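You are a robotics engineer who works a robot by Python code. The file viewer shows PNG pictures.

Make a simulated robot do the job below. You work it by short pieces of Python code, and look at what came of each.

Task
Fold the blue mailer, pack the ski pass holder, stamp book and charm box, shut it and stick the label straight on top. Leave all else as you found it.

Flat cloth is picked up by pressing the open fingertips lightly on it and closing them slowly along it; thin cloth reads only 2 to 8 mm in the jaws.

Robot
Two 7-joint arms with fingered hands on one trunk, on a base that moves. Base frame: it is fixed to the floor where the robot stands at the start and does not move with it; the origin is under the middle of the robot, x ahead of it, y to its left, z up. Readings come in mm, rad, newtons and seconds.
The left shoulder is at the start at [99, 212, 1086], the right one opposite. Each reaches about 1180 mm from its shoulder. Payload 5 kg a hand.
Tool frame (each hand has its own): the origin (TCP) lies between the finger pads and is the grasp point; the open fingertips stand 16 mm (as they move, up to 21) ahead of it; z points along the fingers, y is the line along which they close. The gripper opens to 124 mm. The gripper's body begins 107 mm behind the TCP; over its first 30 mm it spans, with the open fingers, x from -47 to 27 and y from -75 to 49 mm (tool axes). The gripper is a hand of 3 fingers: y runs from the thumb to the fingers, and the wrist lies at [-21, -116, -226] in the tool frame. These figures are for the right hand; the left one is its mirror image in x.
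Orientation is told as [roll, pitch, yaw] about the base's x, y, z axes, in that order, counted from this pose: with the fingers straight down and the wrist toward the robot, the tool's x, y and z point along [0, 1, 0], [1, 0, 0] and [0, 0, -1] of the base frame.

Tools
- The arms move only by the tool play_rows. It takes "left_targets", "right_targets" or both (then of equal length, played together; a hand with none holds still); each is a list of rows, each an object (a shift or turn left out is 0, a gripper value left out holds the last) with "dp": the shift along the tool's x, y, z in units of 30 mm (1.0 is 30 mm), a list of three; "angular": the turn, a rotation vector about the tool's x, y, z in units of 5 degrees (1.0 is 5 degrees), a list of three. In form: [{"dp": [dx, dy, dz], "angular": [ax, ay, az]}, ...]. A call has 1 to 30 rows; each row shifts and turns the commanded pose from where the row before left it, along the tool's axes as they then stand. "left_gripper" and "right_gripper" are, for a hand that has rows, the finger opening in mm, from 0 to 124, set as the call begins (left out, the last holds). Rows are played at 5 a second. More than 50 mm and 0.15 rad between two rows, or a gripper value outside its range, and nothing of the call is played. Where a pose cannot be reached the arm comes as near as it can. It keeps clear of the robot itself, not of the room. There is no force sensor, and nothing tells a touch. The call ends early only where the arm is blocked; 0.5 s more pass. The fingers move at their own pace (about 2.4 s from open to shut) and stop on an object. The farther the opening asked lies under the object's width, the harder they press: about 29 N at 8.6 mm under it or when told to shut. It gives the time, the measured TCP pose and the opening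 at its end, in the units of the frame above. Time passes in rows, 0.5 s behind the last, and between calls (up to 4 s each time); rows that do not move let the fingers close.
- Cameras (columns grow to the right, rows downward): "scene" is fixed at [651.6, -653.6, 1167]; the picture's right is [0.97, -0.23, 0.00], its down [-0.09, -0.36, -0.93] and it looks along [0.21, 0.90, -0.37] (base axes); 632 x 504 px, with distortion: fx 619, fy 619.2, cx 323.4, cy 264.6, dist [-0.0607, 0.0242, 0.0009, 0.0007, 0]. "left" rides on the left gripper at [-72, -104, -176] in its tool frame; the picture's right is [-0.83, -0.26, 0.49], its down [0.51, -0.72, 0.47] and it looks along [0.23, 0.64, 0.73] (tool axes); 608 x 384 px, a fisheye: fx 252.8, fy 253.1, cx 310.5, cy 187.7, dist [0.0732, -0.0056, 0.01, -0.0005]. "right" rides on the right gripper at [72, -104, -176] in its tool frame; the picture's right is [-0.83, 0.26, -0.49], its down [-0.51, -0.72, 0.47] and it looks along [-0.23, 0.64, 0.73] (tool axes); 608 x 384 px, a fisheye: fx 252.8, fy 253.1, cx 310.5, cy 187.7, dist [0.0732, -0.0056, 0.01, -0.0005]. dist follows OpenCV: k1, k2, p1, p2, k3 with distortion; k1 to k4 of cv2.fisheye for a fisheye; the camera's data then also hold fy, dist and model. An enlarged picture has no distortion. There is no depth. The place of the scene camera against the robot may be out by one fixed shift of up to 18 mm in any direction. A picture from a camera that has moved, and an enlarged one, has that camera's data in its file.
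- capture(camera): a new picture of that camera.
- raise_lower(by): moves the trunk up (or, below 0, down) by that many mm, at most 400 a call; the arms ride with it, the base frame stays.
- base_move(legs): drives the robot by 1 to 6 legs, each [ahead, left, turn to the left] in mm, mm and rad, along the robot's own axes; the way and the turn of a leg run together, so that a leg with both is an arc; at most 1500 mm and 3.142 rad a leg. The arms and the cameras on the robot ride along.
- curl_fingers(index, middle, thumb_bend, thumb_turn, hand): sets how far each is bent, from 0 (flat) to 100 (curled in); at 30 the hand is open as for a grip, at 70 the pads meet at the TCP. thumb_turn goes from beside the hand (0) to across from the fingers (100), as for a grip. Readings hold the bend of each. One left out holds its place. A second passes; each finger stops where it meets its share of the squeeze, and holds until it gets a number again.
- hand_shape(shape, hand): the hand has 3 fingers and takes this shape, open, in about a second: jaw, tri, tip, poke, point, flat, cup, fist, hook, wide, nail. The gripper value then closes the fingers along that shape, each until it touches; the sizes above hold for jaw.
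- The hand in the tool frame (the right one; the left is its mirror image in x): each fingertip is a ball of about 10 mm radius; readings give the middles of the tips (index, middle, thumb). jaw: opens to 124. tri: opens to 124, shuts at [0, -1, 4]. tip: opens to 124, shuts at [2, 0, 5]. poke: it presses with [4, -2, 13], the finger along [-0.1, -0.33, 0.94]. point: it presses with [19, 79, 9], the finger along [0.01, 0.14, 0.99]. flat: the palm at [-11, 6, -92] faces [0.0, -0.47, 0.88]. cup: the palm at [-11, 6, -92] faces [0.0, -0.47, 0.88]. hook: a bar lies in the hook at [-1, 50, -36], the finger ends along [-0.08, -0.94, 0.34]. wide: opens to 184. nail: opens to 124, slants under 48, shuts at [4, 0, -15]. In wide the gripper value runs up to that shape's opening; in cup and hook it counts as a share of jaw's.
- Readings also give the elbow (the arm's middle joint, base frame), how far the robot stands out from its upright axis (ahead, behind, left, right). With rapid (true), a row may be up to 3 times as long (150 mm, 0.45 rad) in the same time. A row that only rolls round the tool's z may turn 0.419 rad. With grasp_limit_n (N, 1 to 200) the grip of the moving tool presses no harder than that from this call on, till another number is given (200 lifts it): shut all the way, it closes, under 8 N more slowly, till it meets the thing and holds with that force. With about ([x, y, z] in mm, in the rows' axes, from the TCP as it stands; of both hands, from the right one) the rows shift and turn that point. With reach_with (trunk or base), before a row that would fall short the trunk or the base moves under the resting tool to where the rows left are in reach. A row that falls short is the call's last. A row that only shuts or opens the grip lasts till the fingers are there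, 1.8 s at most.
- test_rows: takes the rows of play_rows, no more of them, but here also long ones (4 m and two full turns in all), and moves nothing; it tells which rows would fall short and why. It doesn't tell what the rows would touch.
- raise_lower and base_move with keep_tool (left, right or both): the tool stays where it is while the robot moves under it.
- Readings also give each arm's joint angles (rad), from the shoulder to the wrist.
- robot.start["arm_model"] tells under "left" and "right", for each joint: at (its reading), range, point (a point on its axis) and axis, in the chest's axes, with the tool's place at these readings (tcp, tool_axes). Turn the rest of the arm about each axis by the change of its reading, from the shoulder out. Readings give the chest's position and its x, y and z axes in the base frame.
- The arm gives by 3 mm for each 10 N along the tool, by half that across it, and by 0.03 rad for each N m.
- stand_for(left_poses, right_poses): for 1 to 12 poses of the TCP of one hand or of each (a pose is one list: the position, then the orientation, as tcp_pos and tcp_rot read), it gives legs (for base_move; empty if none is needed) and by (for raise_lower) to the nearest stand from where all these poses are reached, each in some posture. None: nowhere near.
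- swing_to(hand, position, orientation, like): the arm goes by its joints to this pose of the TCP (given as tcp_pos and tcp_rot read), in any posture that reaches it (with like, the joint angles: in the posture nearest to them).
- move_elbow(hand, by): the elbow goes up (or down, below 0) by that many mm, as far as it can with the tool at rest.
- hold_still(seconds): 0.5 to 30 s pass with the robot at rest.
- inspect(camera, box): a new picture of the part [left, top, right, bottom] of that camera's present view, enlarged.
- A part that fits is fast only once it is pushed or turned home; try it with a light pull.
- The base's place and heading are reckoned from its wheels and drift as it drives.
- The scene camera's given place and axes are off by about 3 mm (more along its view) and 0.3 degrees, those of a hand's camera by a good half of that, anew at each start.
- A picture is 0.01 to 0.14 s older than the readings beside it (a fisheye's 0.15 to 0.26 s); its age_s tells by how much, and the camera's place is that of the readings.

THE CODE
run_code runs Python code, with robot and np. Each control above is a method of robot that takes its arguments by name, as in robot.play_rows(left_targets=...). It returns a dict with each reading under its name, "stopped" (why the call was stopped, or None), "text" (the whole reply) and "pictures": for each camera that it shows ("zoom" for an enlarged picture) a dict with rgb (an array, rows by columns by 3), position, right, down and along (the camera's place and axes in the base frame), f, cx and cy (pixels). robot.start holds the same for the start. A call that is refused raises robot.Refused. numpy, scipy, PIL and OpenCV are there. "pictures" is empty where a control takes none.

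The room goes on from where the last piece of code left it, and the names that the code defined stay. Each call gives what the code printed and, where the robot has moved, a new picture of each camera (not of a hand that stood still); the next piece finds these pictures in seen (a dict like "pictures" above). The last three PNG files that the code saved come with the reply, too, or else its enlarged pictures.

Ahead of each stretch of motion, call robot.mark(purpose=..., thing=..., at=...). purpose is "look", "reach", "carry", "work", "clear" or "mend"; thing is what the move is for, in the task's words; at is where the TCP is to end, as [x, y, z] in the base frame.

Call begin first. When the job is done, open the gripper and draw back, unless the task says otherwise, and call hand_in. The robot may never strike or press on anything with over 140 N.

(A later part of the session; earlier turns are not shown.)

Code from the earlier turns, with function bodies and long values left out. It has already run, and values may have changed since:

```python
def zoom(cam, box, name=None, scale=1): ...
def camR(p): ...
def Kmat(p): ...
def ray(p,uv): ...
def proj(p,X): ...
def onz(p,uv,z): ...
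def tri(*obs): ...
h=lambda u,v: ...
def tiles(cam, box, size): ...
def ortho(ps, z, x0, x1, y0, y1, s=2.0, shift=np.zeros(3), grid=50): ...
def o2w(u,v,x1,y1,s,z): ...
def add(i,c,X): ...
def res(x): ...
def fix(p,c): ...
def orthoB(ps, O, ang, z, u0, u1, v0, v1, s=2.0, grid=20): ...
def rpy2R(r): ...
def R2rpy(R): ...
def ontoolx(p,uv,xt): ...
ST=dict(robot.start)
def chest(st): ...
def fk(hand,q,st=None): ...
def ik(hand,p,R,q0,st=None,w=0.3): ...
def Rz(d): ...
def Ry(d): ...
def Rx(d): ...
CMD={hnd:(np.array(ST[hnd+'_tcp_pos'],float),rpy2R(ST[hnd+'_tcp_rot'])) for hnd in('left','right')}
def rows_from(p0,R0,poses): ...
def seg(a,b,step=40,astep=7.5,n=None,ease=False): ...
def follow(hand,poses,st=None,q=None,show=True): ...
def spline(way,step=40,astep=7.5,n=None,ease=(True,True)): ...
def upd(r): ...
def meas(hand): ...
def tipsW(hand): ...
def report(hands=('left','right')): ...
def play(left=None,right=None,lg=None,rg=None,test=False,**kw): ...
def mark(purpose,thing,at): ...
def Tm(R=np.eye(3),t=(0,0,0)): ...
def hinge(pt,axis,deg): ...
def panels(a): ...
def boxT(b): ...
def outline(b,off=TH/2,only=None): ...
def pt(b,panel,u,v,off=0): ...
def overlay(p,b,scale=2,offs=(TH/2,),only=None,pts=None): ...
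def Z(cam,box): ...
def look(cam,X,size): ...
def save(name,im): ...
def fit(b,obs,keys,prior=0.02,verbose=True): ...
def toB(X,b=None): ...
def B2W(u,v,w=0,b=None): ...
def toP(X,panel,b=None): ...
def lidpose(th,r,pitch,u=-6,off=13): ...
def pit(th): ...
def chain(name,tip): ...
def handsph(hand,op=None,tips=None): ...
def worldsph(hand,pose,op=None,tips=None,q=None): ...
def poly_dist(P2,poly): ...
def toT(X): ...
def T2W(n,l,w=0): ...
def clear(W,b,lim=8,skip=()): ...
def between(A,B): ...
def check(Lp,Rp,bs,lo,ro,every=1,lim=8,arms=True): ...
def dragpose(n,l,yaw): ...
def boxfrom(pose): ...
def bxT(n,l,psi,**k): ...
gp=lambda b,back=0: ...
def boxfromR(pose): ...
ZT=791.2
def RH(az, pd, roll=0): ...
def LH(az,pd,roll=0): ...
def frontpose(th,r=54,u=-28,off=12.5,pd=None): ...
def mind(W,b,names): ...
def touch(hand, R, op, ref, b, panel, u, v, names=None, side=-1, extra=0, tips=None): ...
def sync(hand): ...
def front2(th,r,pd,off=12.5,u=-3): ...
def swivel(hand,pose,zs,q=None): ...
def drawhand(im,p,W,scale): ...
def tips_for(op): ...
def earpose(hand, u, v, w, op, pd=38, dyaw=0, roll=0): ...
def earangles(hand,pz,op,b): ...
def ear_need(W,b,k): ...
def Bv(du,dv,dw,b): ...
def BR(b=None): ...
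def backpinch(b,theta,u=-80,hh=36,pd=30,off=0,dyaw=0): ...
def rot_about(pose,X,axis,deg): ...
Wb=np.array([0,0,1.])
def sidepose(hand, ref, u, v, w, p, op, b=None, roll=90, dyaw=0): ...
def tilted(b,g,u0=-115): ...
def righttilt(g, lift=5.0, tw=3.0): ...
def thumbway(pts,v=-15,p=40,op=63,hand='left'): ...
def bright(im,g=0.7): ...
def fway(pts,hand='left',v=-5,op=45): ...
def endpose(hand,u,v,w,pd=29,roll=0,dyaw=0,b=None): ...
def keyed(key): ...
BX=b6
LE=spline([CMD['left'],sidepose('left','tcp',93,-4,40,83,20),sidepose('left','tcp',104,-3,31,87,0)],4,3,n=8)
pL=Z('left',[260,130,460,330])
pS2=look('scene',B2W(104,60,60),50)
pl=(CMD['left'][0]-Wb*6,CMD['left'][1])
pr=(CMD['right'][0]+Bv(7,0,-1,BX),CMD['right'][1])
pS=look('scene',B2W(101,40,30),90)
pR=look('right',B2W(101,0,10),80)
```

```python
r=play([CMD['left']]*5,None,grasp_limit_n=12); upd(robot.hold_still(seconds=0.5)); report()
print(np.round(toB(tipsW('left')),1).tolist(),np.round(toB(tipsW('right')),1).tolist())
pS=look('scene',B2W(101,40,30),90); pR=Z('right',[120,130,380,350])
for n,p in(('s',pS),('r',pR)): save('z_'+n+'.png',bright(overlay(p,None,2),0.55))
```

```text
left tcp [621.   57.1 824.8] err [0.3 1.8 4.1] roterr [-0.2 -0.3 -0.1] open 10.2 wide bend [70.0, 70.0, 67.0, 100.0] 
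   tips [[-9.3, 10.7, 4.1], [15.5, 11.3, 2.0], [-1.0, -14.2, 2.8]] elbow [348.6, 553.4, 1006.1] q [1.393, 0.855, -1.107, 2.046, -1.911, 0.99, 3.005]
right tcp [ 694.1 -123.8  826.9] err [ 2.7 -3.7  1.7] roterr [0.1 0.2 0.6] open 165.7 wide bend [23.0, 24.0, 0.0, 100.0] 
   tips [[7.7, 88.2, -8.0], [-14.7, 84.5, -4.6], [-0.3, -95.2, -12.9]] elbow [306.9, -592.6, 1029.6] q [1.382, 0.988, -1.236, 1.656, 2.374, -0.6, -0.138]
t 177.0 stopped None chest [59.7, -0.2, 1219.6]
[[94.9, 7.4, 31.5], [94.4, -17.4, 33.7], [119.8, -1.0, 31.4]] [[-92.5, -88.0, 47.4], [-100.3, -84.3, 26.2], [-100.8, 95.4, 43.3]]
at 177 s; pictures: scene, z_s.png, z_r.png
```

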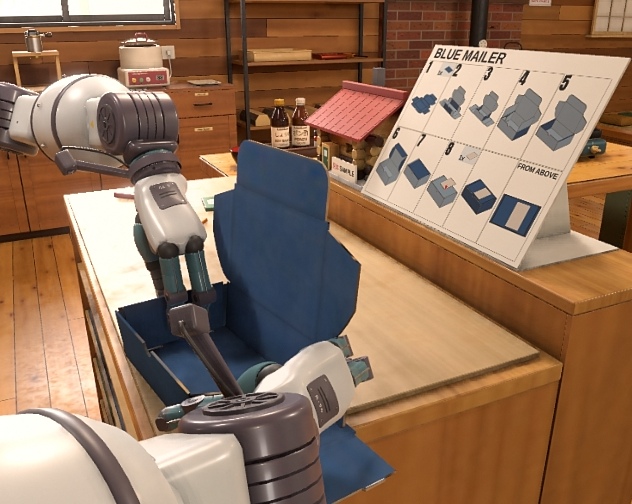

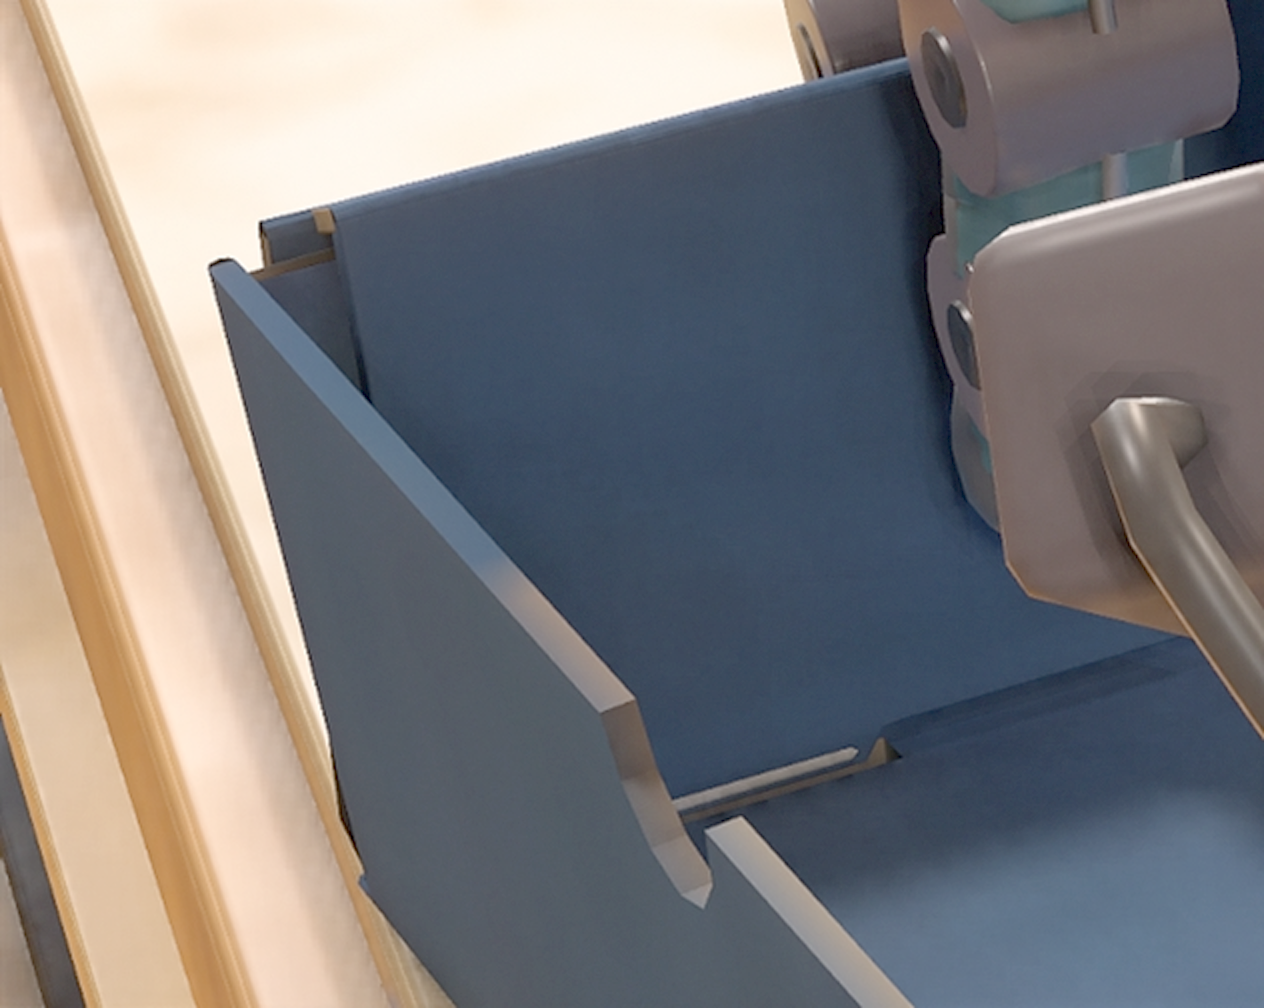

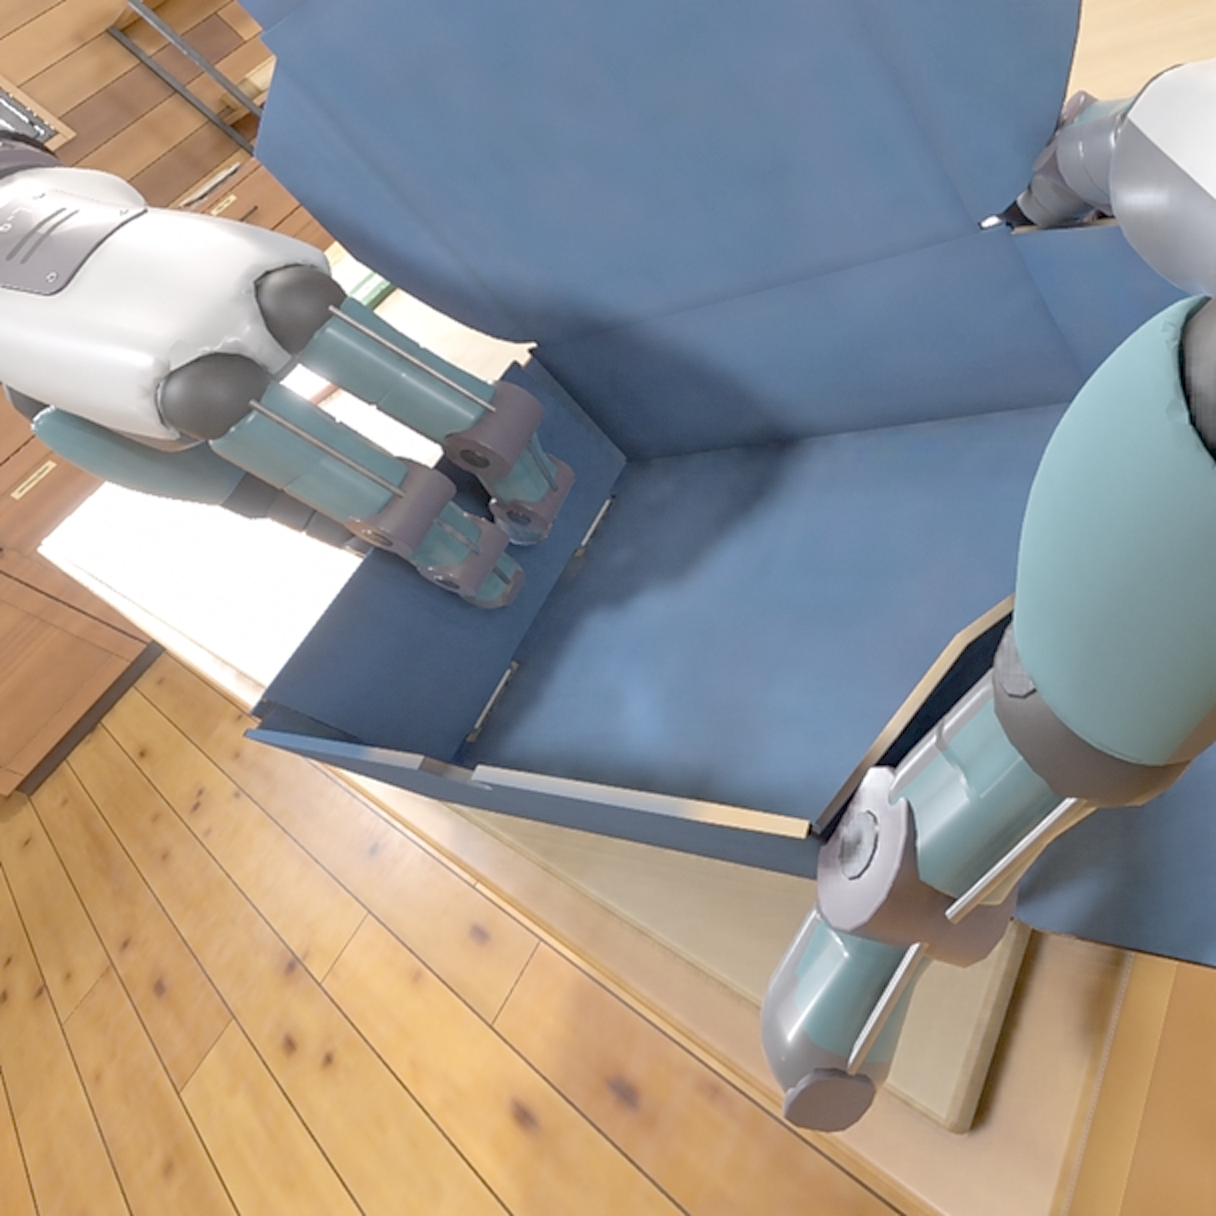

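```python
obs=[(pS,'front',105,129,-1,(209,265)),(pS,'front',11,129,-1,(601,714)),(pS,'front',11,129,1,(634,700)),(pS,'front',-11,129,-1,(706,832)),(pS,'base',99.3,21,1,(903,757)),(pS,'oL',171.5,67.7,-1,(259,228)),(pS,'oL',108,67.7,-1,(359,878)),
(pR,'front',105,129,1,(250,730)),(pR,'front',-105,129,1,(809,820)),(pR,'back',105,-129,1,(536,346)),(pR,'back',-105,-129,1,(1012,231)),(pR,'lid',97.5,-258,1,(262,36)),(pR,'base',99.3,21,1,(518,662)),(pR,'base',99.3,-49,1,(617,496)),(pR,'base',99.3,49,1,(473,742)),(pR,'oR',-171.5,67.7,1,(1075,938))]
b7=fit(dict(BX,oL=90,sL=68,iL=112),obs,['x','y','yaw','front','back','lid','oL'])
print('barb end',toB(onz(pS,h(858,752),ZT+1.5),b7),'edge',toB(onz(pS,h(885,727),ZT+3),b7))
```

```text
{'x': 658.0, 'y': -41.7, 'yaw': 111.3, 'front': 85.8, 'back': 80.2, 'lid': 4.3, 'oL': 92.8} res [ 1.2  1.   0.8  1.1  0.6  0.3  1.6  2.   1.5  0.9  1.4  0.3  0.5  0.6  0.4 44.6]
barb end [[98.8 24.7  2.9]] edge [[99.1 21.9  4.4]]
at 177 s; pictures: none, as the robot has not moved
```

```python
BX=dict(b7,sL=68,iL=110); YW=BX['yaw']; Ub=BR()@np.array([1.,0,0]); Vb=BR()@np.array([0,1.,0])
pr=(CMD['right'][0]+Bv(-4,1,0,BX),CMD['right'][1])
mark('work','blue mailer back wall',pr[0])
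r=play(None,spline([CMD['right'],pr],1,5,n=2),grasp_limit_n=28)
upd(robot.curl_fingers(index=36,middle=36,thumb_bend=22,hand='right')); upd(robot.hold_still(seconds=0.5)); report()
print(np.round(toB(tipsW('left')),1).tolist(),np.round(toB(tipsW('right')),1).tolist())
pS=Z('scene',[105,262,255,382]); pR=Z('right',[120,130,380,350])
for n,p in(('s',pS),('r',pR)): save('z_'+n+'.png',bright(overlay(p,dict(BX,back=86,lid=0),2,only=['base','front','back']),0.55))
```

```text
left tcp [622.   56.  825.5] err [1.3 0.7 4.8] roterr [-0.2 -0.2 -0.1] open 10.9 wide bend [70.0, 70.0, 67.0, 100.0] 
   tips [[-9.3, 10.7, 4.1], [15.5, 11.3, 2.0], [0.2, -14.1, 3.2]] elbow [348.6, 553.4, 1006.1] q [1.393, 0.855, -1.108, 2.047, -1.911, 0.99, 3.005]
right tcp [ 695.2 -126.   828.1] err [ 3.3 -1.8  2.9] roterr [ 0.1 -0.1 -0.6] open 153.0 fingers bend [26.0, 31.0, 12.0, 100.0] 
   tips [[9.2, 82.0, -3.2], [-17.0, 70.4, 4.4], [-24.5, -83.5, -7.1]] elbow [302.7, -594.3, 1032.6] q [1.375, 0.997, -1.232, 1.667, 2.37, -0.576, -0.133]
t 179.5 stopped None chest [59.8, 0.2, 1219.6]
[[93.0, 7.2, 32.2], [93.0, -17.6, 34.4], [118.0, -1.7, 31.7]] [[-90.1, -86.0, 48.1], [-96.2, -74.5, 21.5], [-110.5, 79.3, 20.0]]
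at 180 s; pictures: scene, right, z_s.png, z_r.png
```

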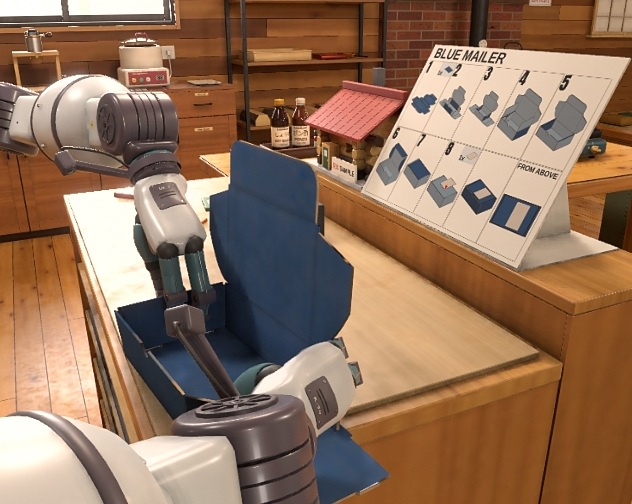

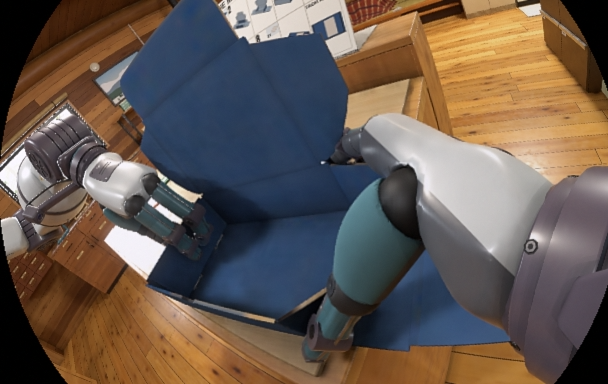

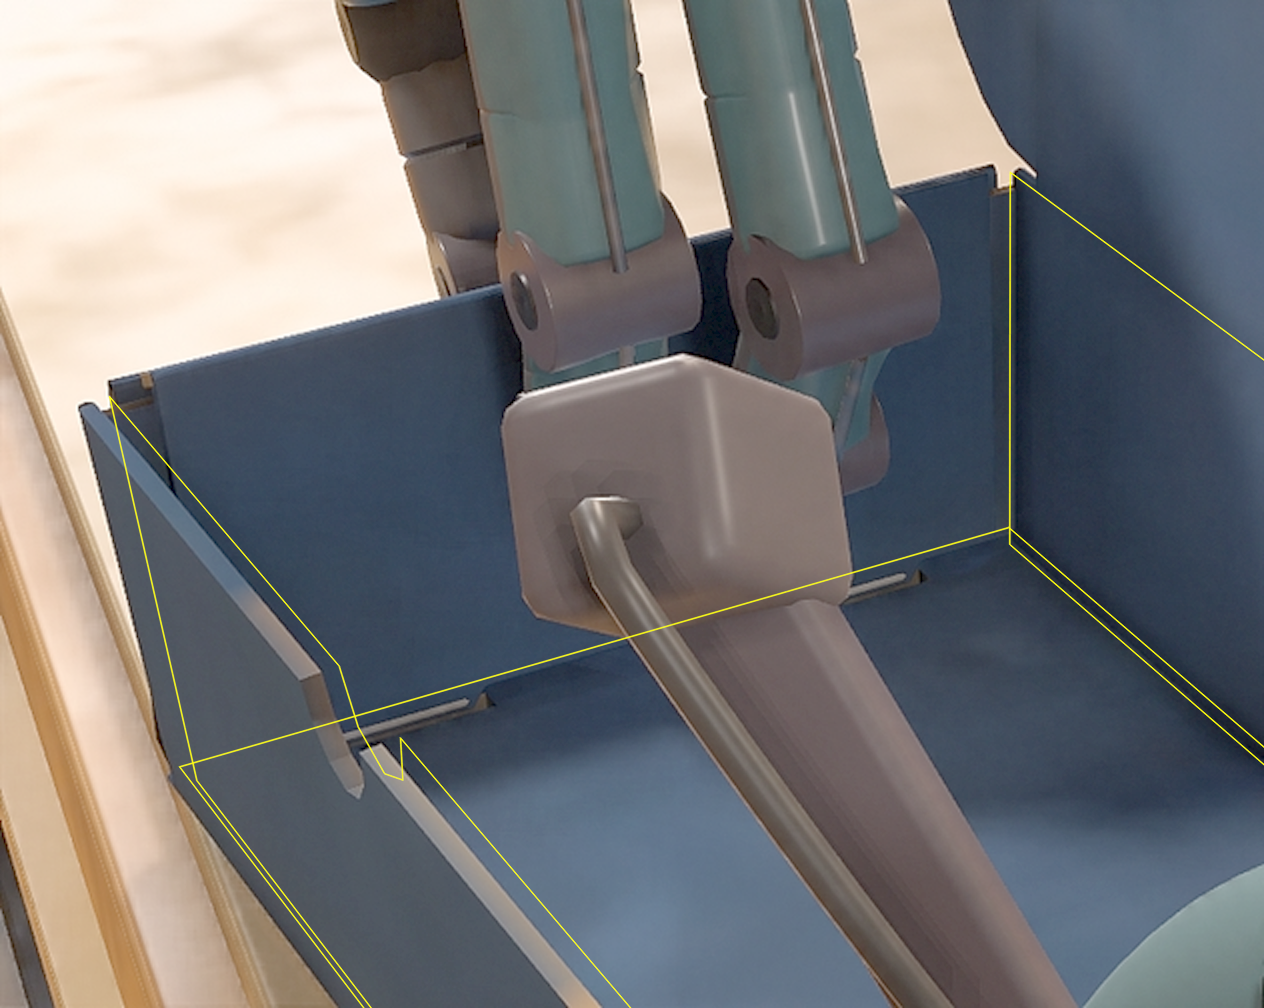

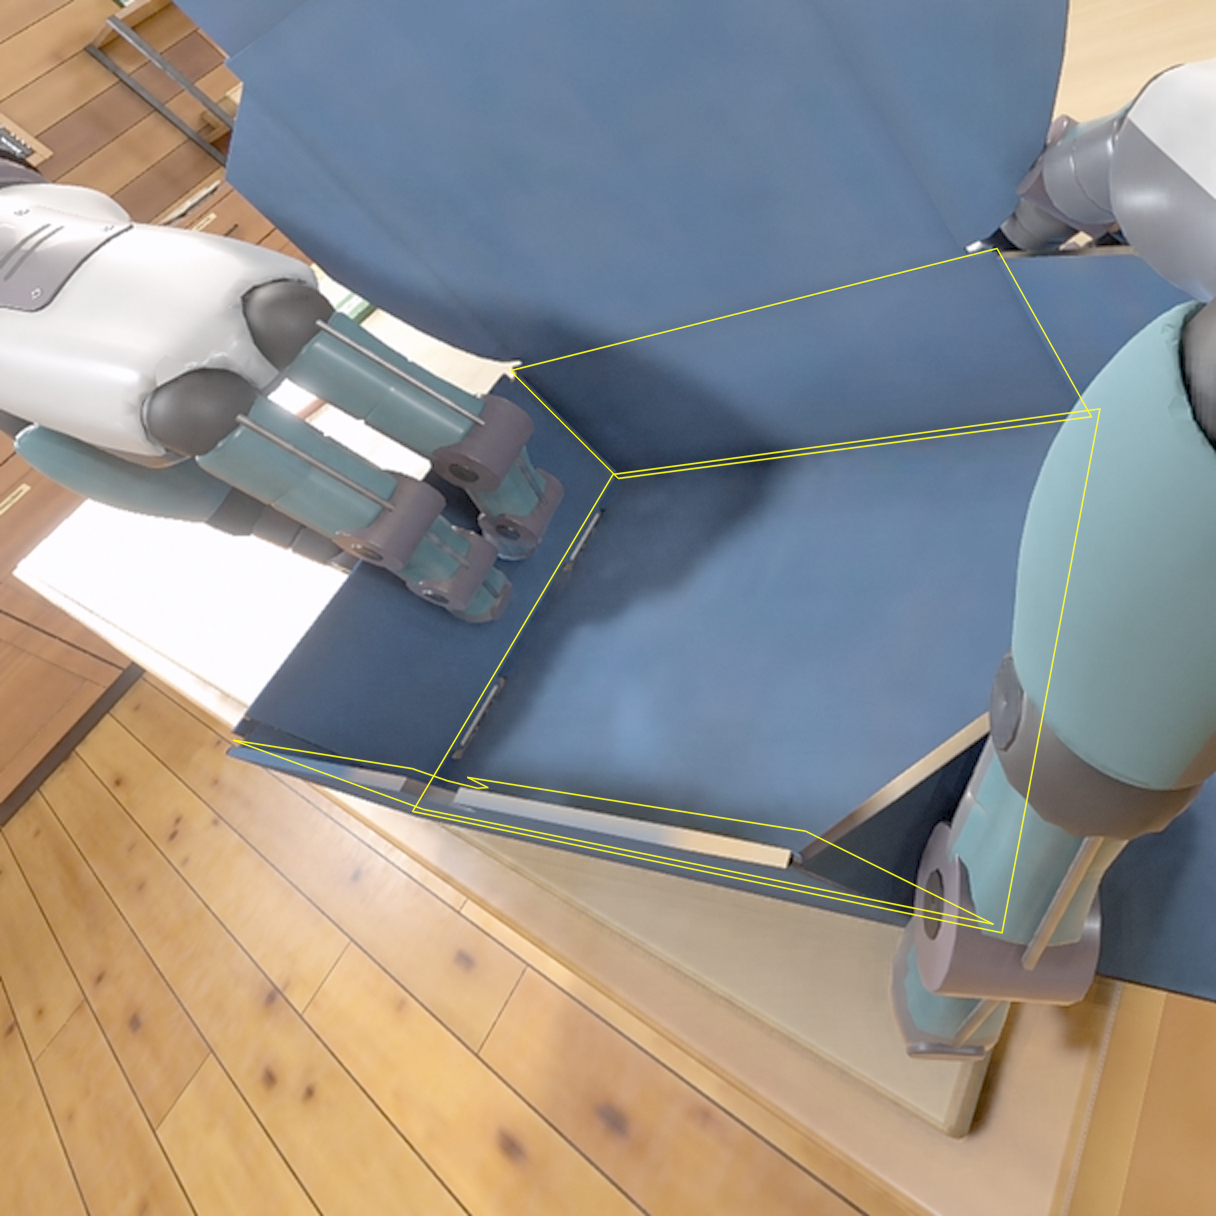

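```python
obs=[(pS,'front',105,129,-1,(79,406)),(pS,'front',11,129,-1,(300,680)),(pS,'front',11,129,1,(320,672)),(pS,'front',-11,129,-1,(360,753)),(pS,'base',99.3,21,1,(495,706)),(pS,'base',99.3,-49,1,(928,579)),(pS,'oL',171.5,67.7,-1,(108,386)),(pS,'oL',108,67.7,-1,(168,776)),(pS,'back',105,-129,1,(1015,175)),
(pR,'front',105,129,1,(231,748)),(pR,'front',-105,129,1,(790,851)),(pR,'back',105,-129,1,(515,369)),(pR,'back',-105,-129,1,(1001,249)),(pR,'lid',97.5,-258,1,(225,64)),(pR,'base',99.3,21,1,(506,677)),(pR,'base',99.3,-49,1,(605,510)),(pR,'base',99.3,49,1,(460,759))]
b7=fit(BX,obs,['x','y','yaw','front','back','lid','oL'])
b8=fit(BX,obs,['x','y','z','rx','ry','yaw','front','back','lid','oL'])
print(np.round(toB(tipsW('right'),b7),1).tolist())
```

```text
{'x': 657.0, 'y': -42.6, 'yaw': 110.9, 'front': 84.8, 'back': 84.7, 'lid': 1.5, 'oL': 91.8} res [0.3 0.2 0.1 0.2 0.2 0.7 0.3 0.9 0.5 0.9 1.3 0.8 0.3 0.6 0.6 0.8 0.8]
{'x': 656.9, 'y': -41.4, 'z': 790.5, 'rx': -0.0, 'ry': 0.0, 'yaw': 110.9, 'front': 84.7, 'back': 84.4, 'lid': 1.9, 'oL': 91.3} res [0.3 0.2 0.  0.3 0.3 0.6 0.3 0.7 0.6 0.6 0.9 0.5 1.  0.2 0.6 0.7 0.6]
[[-89.0, -88.0, 48.1], [-95.1, -76.6, 21.5], [-110.5, 77.2, 20.0]]
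at 180 s; pictures: none, as the robot has not moved
```

```python
BX=dict(b7,feR=27,beR=9); YW=BX['yaw']; Ub=BR()@np.array([1.,0,0]); Vb=BR()@np.array([0,1.,0])
r=play([CMD['left']]*2,None,grasp_limit_n=200)
ER=earpose('right',143,-2,43,130,pd=29)
Rp=[CMD['right']]+spline([CMD['right'],ER],12,5)
for pz in Rp: W=worldsph('right',pz,162); print(np.round(toB(W[[9,19,29],:3])).tolist(),clear(W,BX,5))
mark('reach','blue mailer right ears',ER[0])
r=play(None,Rp,rg=162,grasp_limit_n=200); report()
print(np.round(toB(tipsW('right')),1).tolist())
p=fix(robot.capture(camera='right')['pictures']['right'],'right'); save('cur_right.png',bright(overlay(p,BX,2)))
```

```text
[[-90.0, -94.0, 47.0], [-101.0, -95.0, 25.0], [-100.0, 88.0, 40.0]] {'front:thumb': -7, 'feR:thumb': -12, 'beR:middle': 4, 'wR:index': 3}
[[-95.0, -94.0, 48.0], [-107.0, -95.0, 26.0], [-105.0, 88.0, 41.0]] {'front:thumb': -3, 'feR:thumb': -13}
[[-106.0, -94.0, 49.0], [-117.0, -95.0, 27.0], [-115.0, 88.0, 42.0]] {'feR:thumb': -9}
[[-117.0, -93.0, 50.0], [-128.0, -94.0, 28.0], [-125.0, 89.0, 43.0]] {'feR:thumb': -3}
[[-127.0, -93.0, 51.0], [-139.0, -94.0, 29.0], [-135.0, 89.0, 44.0]] {'feR:thumb': 3}
[[-138.0, -93.0, 52.0], [-150.0, -94.0, 30.0], [-145.0, 89.0, 45.0]] {}
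[[-146.0, -93.0, 53.0], [-158.0, -94.0, 31.0], [-152.0, 89.0, 46.0]] {}
[[-150.0, -93.0, 53.0], [-161.0, -94.0, 31.0], [-156.0, 89.0, 46.0]] {}
left tcp [623.2  56.1 825.5] err [2.5 0.8 4.8] roterr [-0.3 -0.2  0.1] open 9.1 wide bend [70.0, 71.0, 67.0, 100.0] 
   tips [[-9.0, 10.0, 4.2], [15.9, 11.5, 1.8], [-1.0, -12.5, 2.2]] elbow [350.8, 551.8, 1010.1] q [1.391, 0.853, -1.108, 2.044, -1.911, 0.986, 3.005]
right tcp [ 710.8 -179.   831.1] err [-0.8 -0.3 -0.1] roterr [ 0.1 -0.2  0.5] open 162.2 wide bend [22.0, 22.0, 0.0, 100.0] 
   tips [[9.8, 89.5, -8.6], [-16.1, 89.8, -7.8], [-0.5, -92.0, -8.9]] elbow [294.3, -603.0, 1037.0] q [1.358, 1.025, -1.182, 1.587, 2.435, -0.679, -0.208]
t 184.1 stopped None chest [59.8, -0.8, 1220.4]
[[-148.6, -91.2, 54.4], [-160.4, -91.7, 31.4], [-155.5, 90.2, 44.8]]
at 184 s; pictures: scene, right, cur_right.png
```

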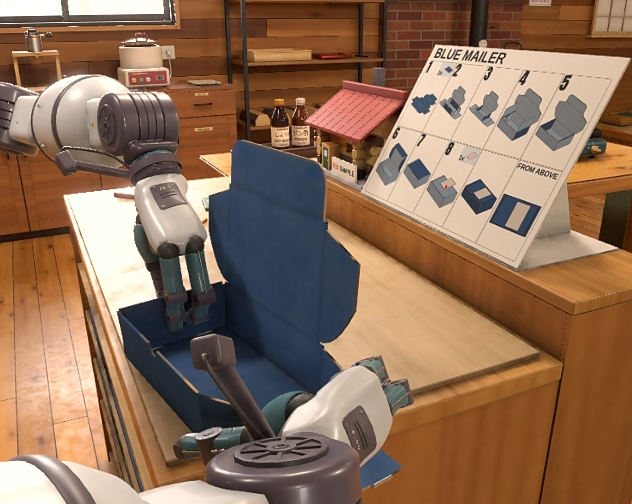

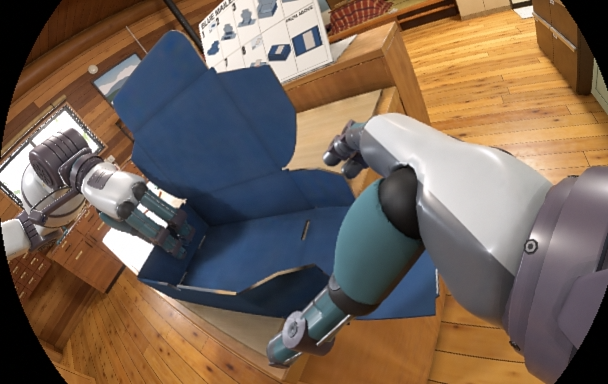

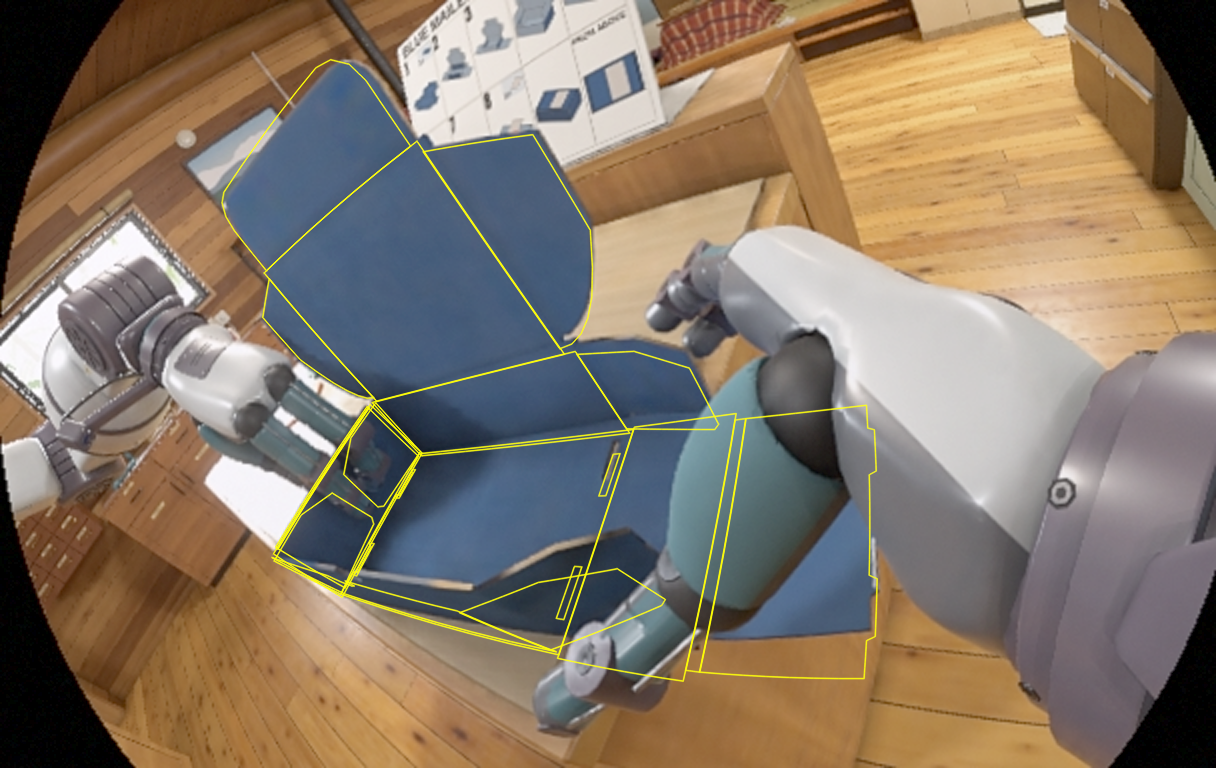

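```python
pS=Z('scene',[105,262,405,502]); pR=Z('right',[130,140,450,350])
for n,p in(('s',pS),('r',pR)): save('z_'+n+'.png',bright(overlay(p,None,2),0.6))
```

```text
at 184 s; pictures: z_s.png, z_r.png
```

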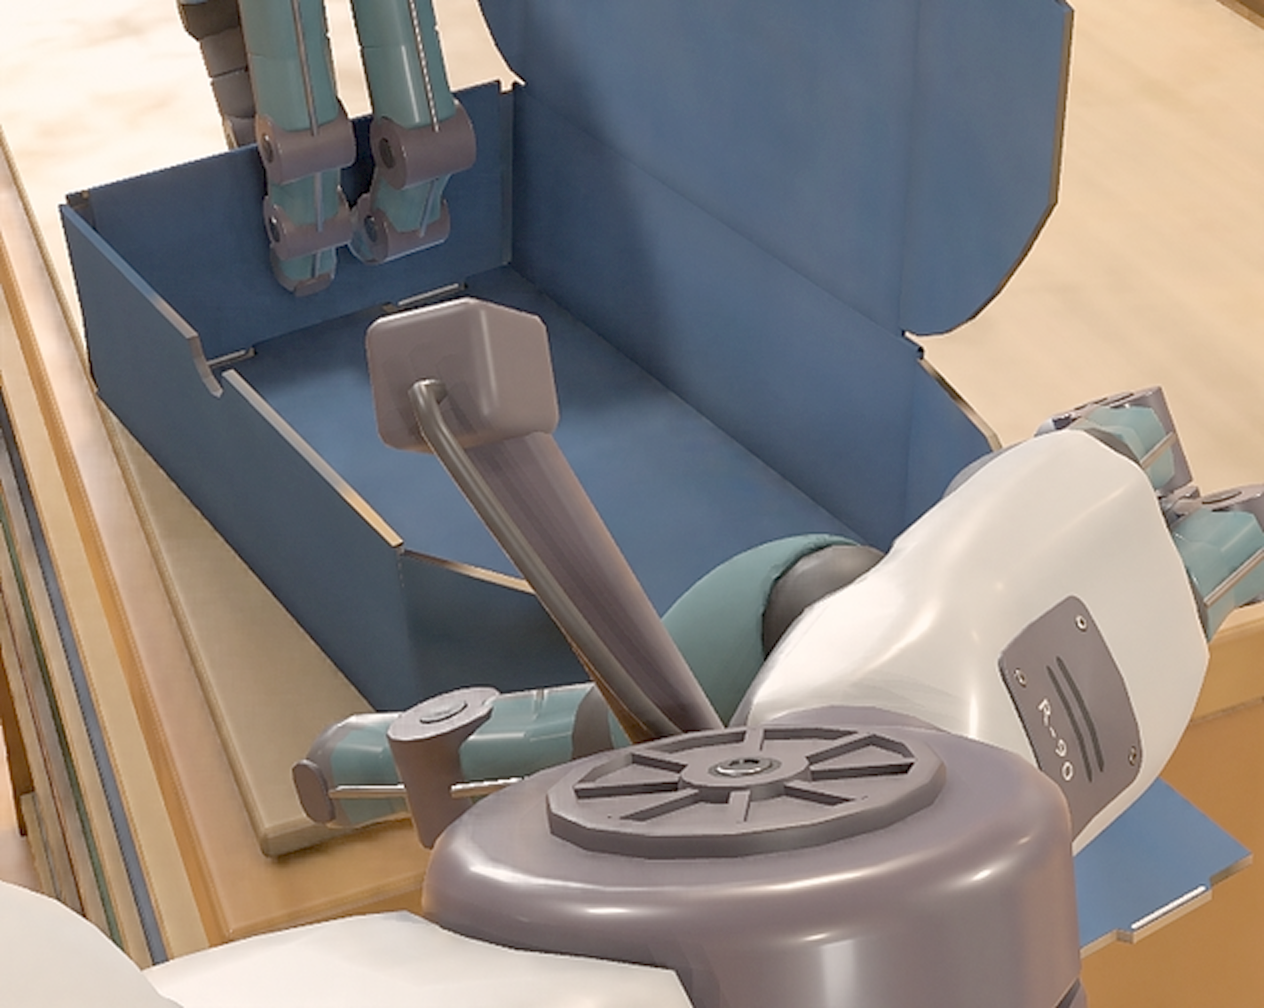

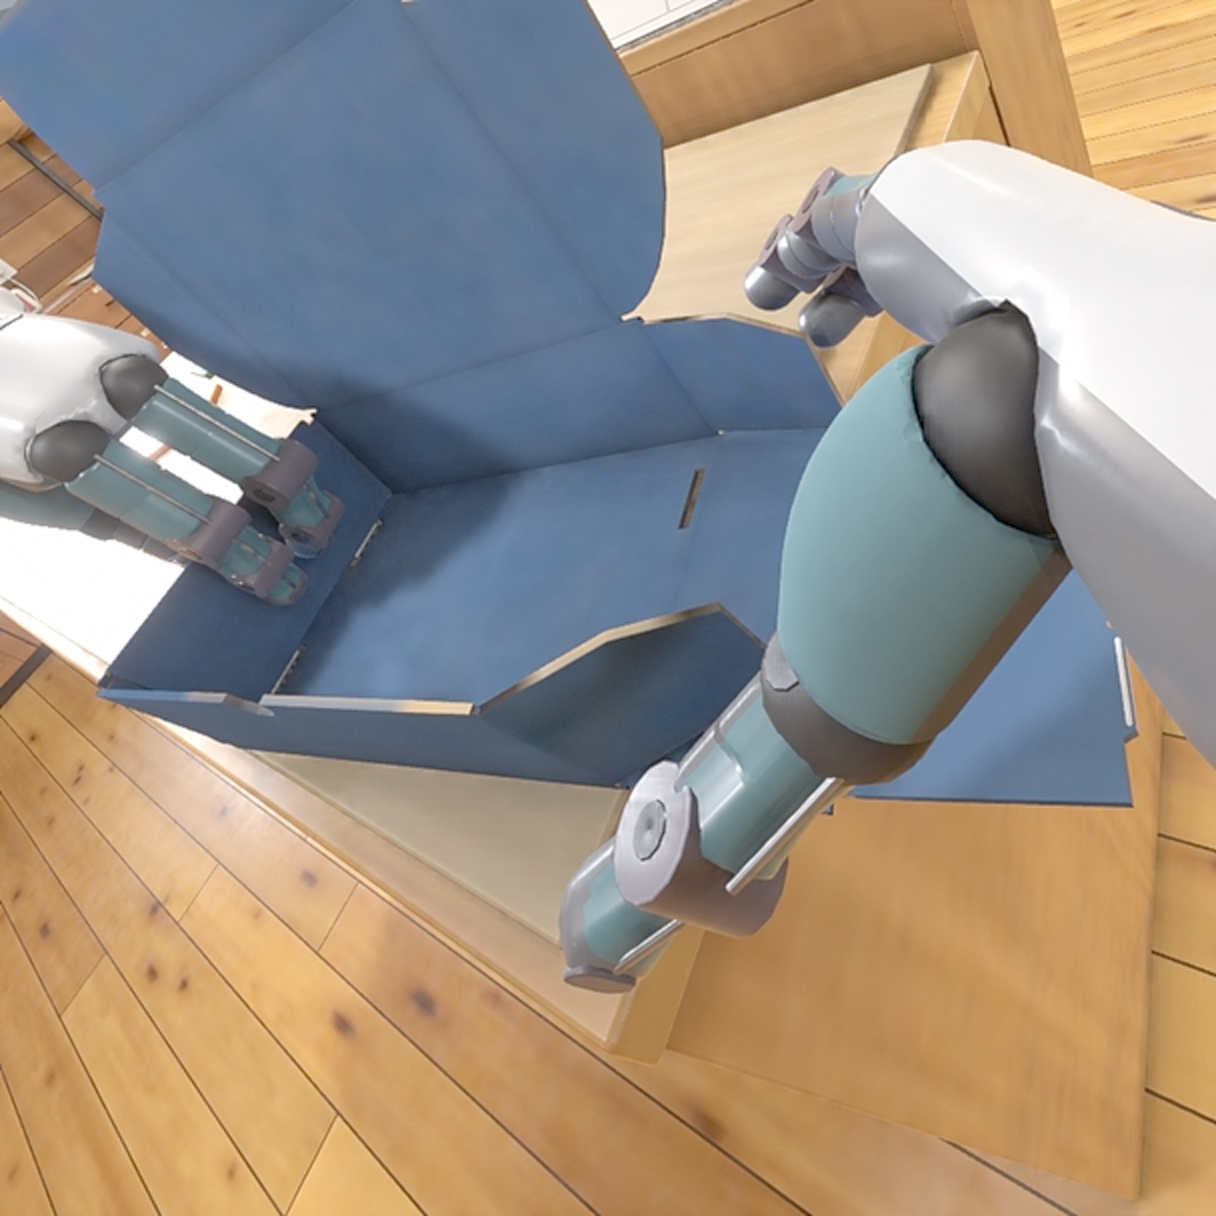

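```python
obs=[(pS,'front',105,129,-1,(59,205)),(pS,'front',-105,129,-1,(391,547)),(pS,'front',11,129,-1,(187,340)),(pS,'front',-11,129,-1,(222,374)),(pS,'base',99.3,21,1,(258,355)),(pS,'base',99.3,-49,1,(470,288)),(pS,'oL',171.5,67.7,-1,(66,195)),(pS,'oL',108,67.7,-1,(96,393)),(pS,'back',105,-129,1,(514,85)),(pS,'iR',-239,-61,1,(1252,853)),(pS,'back',-105,-129,1,(917,347)),
(pR,'front',105,129,1,(99,688)),(pR,'front',-105,129,1,(472,704)),(pR,'back',105,-129,1,(317,412)),(pR,'back',-105,-129,1,(643,323)),(pR,'lid',97.5,-258,1,(93,193)),(pR,'base',-101.6,-49,1,(700,470)),(pR,'base',-101.6,-21,1,(684,528)),(pR,'iR',-239,61,1,(1132,804)),(pR,'feR',-167.3,111.7,0,(719,607)),(pR,'feR',-142,124.8,0,(603,636)),(pR,'beR',-142,-124.8,0,(727,317)),(pR,'beR',-167.3,-111.7,1,(806,339))]
b7=fit(BX,obs,['x','y','yaw','front','back','lid','oL','feR','beR'])
b8=fit(BX,obs,['x','y','z','rx','ry','yaw','front','back','lid','oL','feR','beR'])
BX=b7; YW=BX['yaw']; Ub=BR()@np.array([1.,0,0]); Vb=BR()@np.array([0,1.,0])
print(np.round(toB(tipsW('right')),1).tolist(),np.round(toB(tipsW('left')),1).tolist())
```

```text
{'x': 662.1, 'y': -41.2, 'yaw': 113.5, 'front': 86.1, 'back': 84.4, 'lid': 0.9, 'oL': 90.8, 'feR': 30.7, 'beR': 11.9} res [0.5 0.4 0.8 0.6 0.7 0.8 0.2 0.9 0.7 1.6 1.  0.5 0.4 3.2 2.  0.1 1.  0.2 1.6 0.6 0.7 1.1 0.6]
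{'x': 662.3, 'y': -39.6, 'z': 789.9, 'rx': 0.1, 'ry': 0.0, 'yaw': 113.5, 'front': 85.7, 'back': 84.2, 'lid': 1.3, 'oL': 89.7, 'feR': 30.3, 'beR': 11.0} res [0.7 0.2 0.4 0.3 0.6 0.7 0.3 0.5 0.1 1.5 1.4 0.3 0.6 2.7 1.5 1.4 0.6 0.4 0.4 0.2 0.6 1.  0.8]
[[-151.8, -79.0, 54.4], [-163.7, -79.0, 31.4], [-150.4, 102.5, 44.8]] [[94.6, 6.1, 32.1], [93.0, -18.8, 34.6], [117.1, -2.2, 32.8]]
at 184 s; pictures: none, as the robot has not moved
```

```python
ER=earpose('right',141,-3,42,130,pd=29)
mark('work','blue mailer right ears',ER[0])
r=play(None,spline([CMD['right'],ER],7,3))
upd(robot.curl_fingers(index=52,middle=52,thumb_bend=53,hand='right')); upd(robot.hold_still(seconds=0.5))
print(np.round(toB(tipsW('right')),1).tolist(),ST['right_bend'])
p=fix(robot.capture(camera='right')['pictures']['right'],'right'); save('cur_right.png',bright(overlay(p,dict(BX,feR=58,beR=58),2)))
p=fix(robot.capture(camera='left')['pictures']['left'],'left'); save('cur_left.png',bright(overlay(p,dict(BX,feR=58,beR=58),2)))
```

```text
[[-137.5, -38.5, 46.5], [-148.9, -42.2, 25.3], [-147.1, 27.2, 34.7]] [54.0, 52.0, 54.0, 100.0]
at 188 s; pictures: scene, right, cur_right.png, cur_left.png
```

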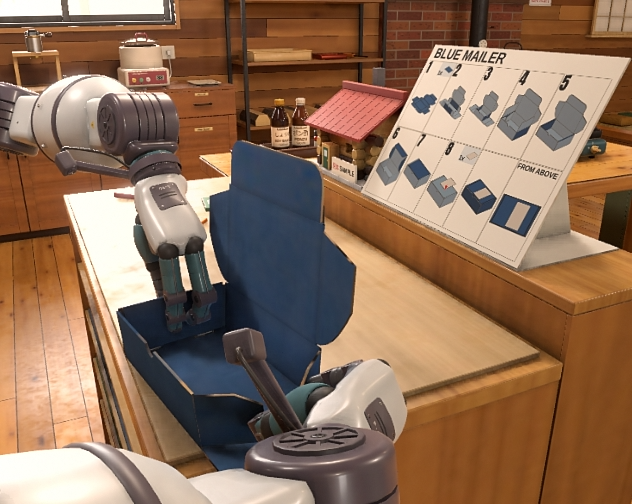

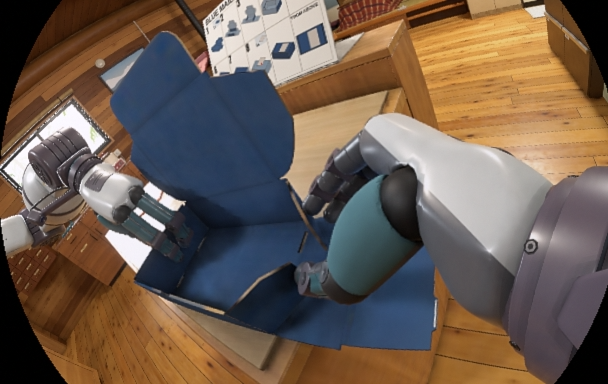

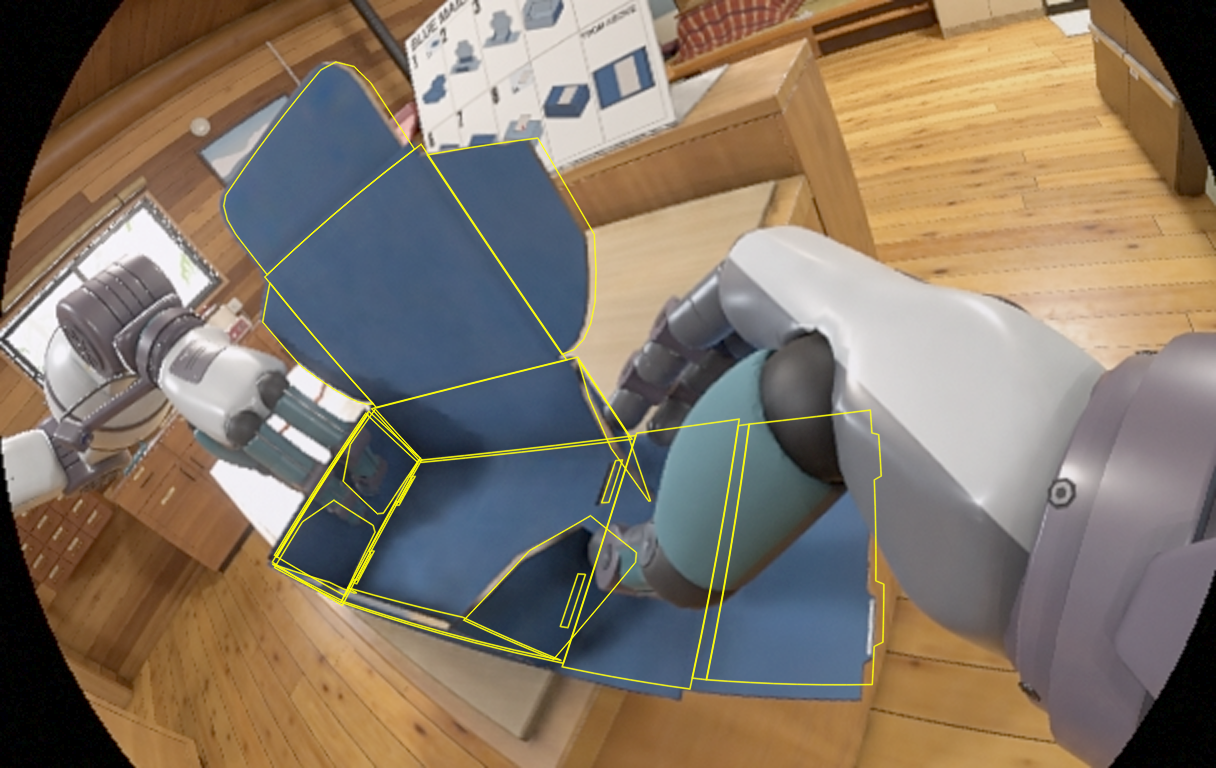

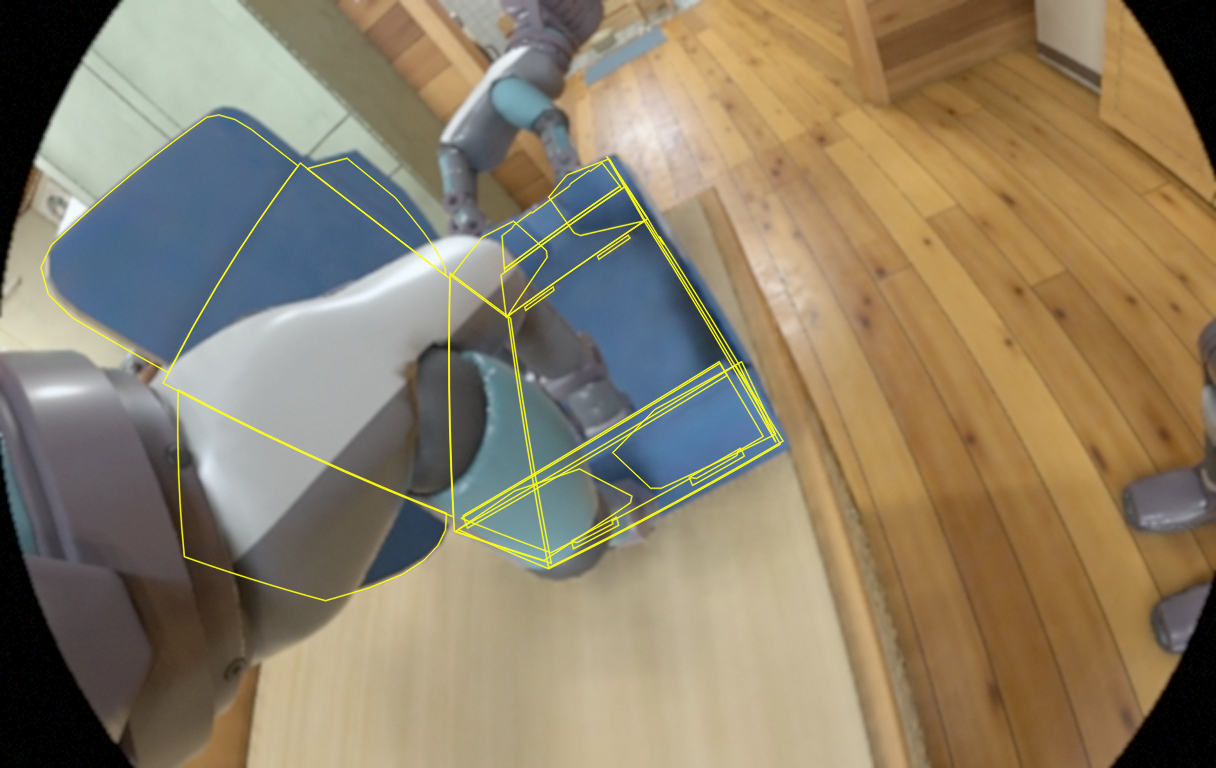

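```python
p0=CMD['right']; I=tipsW('right')[0]
pe=rot_about(p0,I,Wb,-4.5); pe=(pe[0]+Bv(53,10,0,BX),pe[1])
Rp=spline([p0,pe],9,5)
mark('work','blue mailer right ears',pe[0])
r=play(None,Rp); report()
print(np.round(toB(tipsW('right')),1).tolist(),ST['right_bend'])
pS=Z('scene',[105,262,405,502]); pR=Z('right',[110,140,430,360])
for n,p in(('s',pS),('r',pR)): save('z_'+n+'.png',bright(overlay(p,None,2),0.6))
```

```text
left tcp [622.1  55.5 825. ] err [1.4 0.2 4.3] roterr [-0.2 -0.1 -0.1] open 8.5 wide bend [70.0, 71.0, 67.0, 100.0] 
   tips [[-9.0, 10.0, 4.2], [16.4, 11.2, 1.5], [0.1, -12.6, 3.1]] elbow [348.9, 551.2, 1008.1] q [1.393, 0.853, -1.107, 2.046, -1.909, 0.99, 3.004]
right tcp [ 692.4 -126.1  830.5] err [ 1.2 -0.7  0.3] roterr [ 0.  -0.2  0.1] open 61.3 fingers bend [56.0, 52.0, 50.0, 100.0] 
   tips [[7.3, 31.6, 4.2], [-16.1, 37.5, 5.5], [-2.8, -44.4, 4.4]] elbow [298.0, -601.5, 1037.1] q [1.382, 1.019, -1.251, 1.709, 2.354, -0.513, -0.094]
t 189.7 stopped None chest [60.2, 0.8, 1219.5]
[[-85.2, -26.0, 45.1], [-95.8, -31.2, 24.1], [-84.1, 50.1, 36.0]] [56.0, 52.0, 50.0, 100.0]
at 190 s; pictures: scene, right, z_s.png, z_r.png
```

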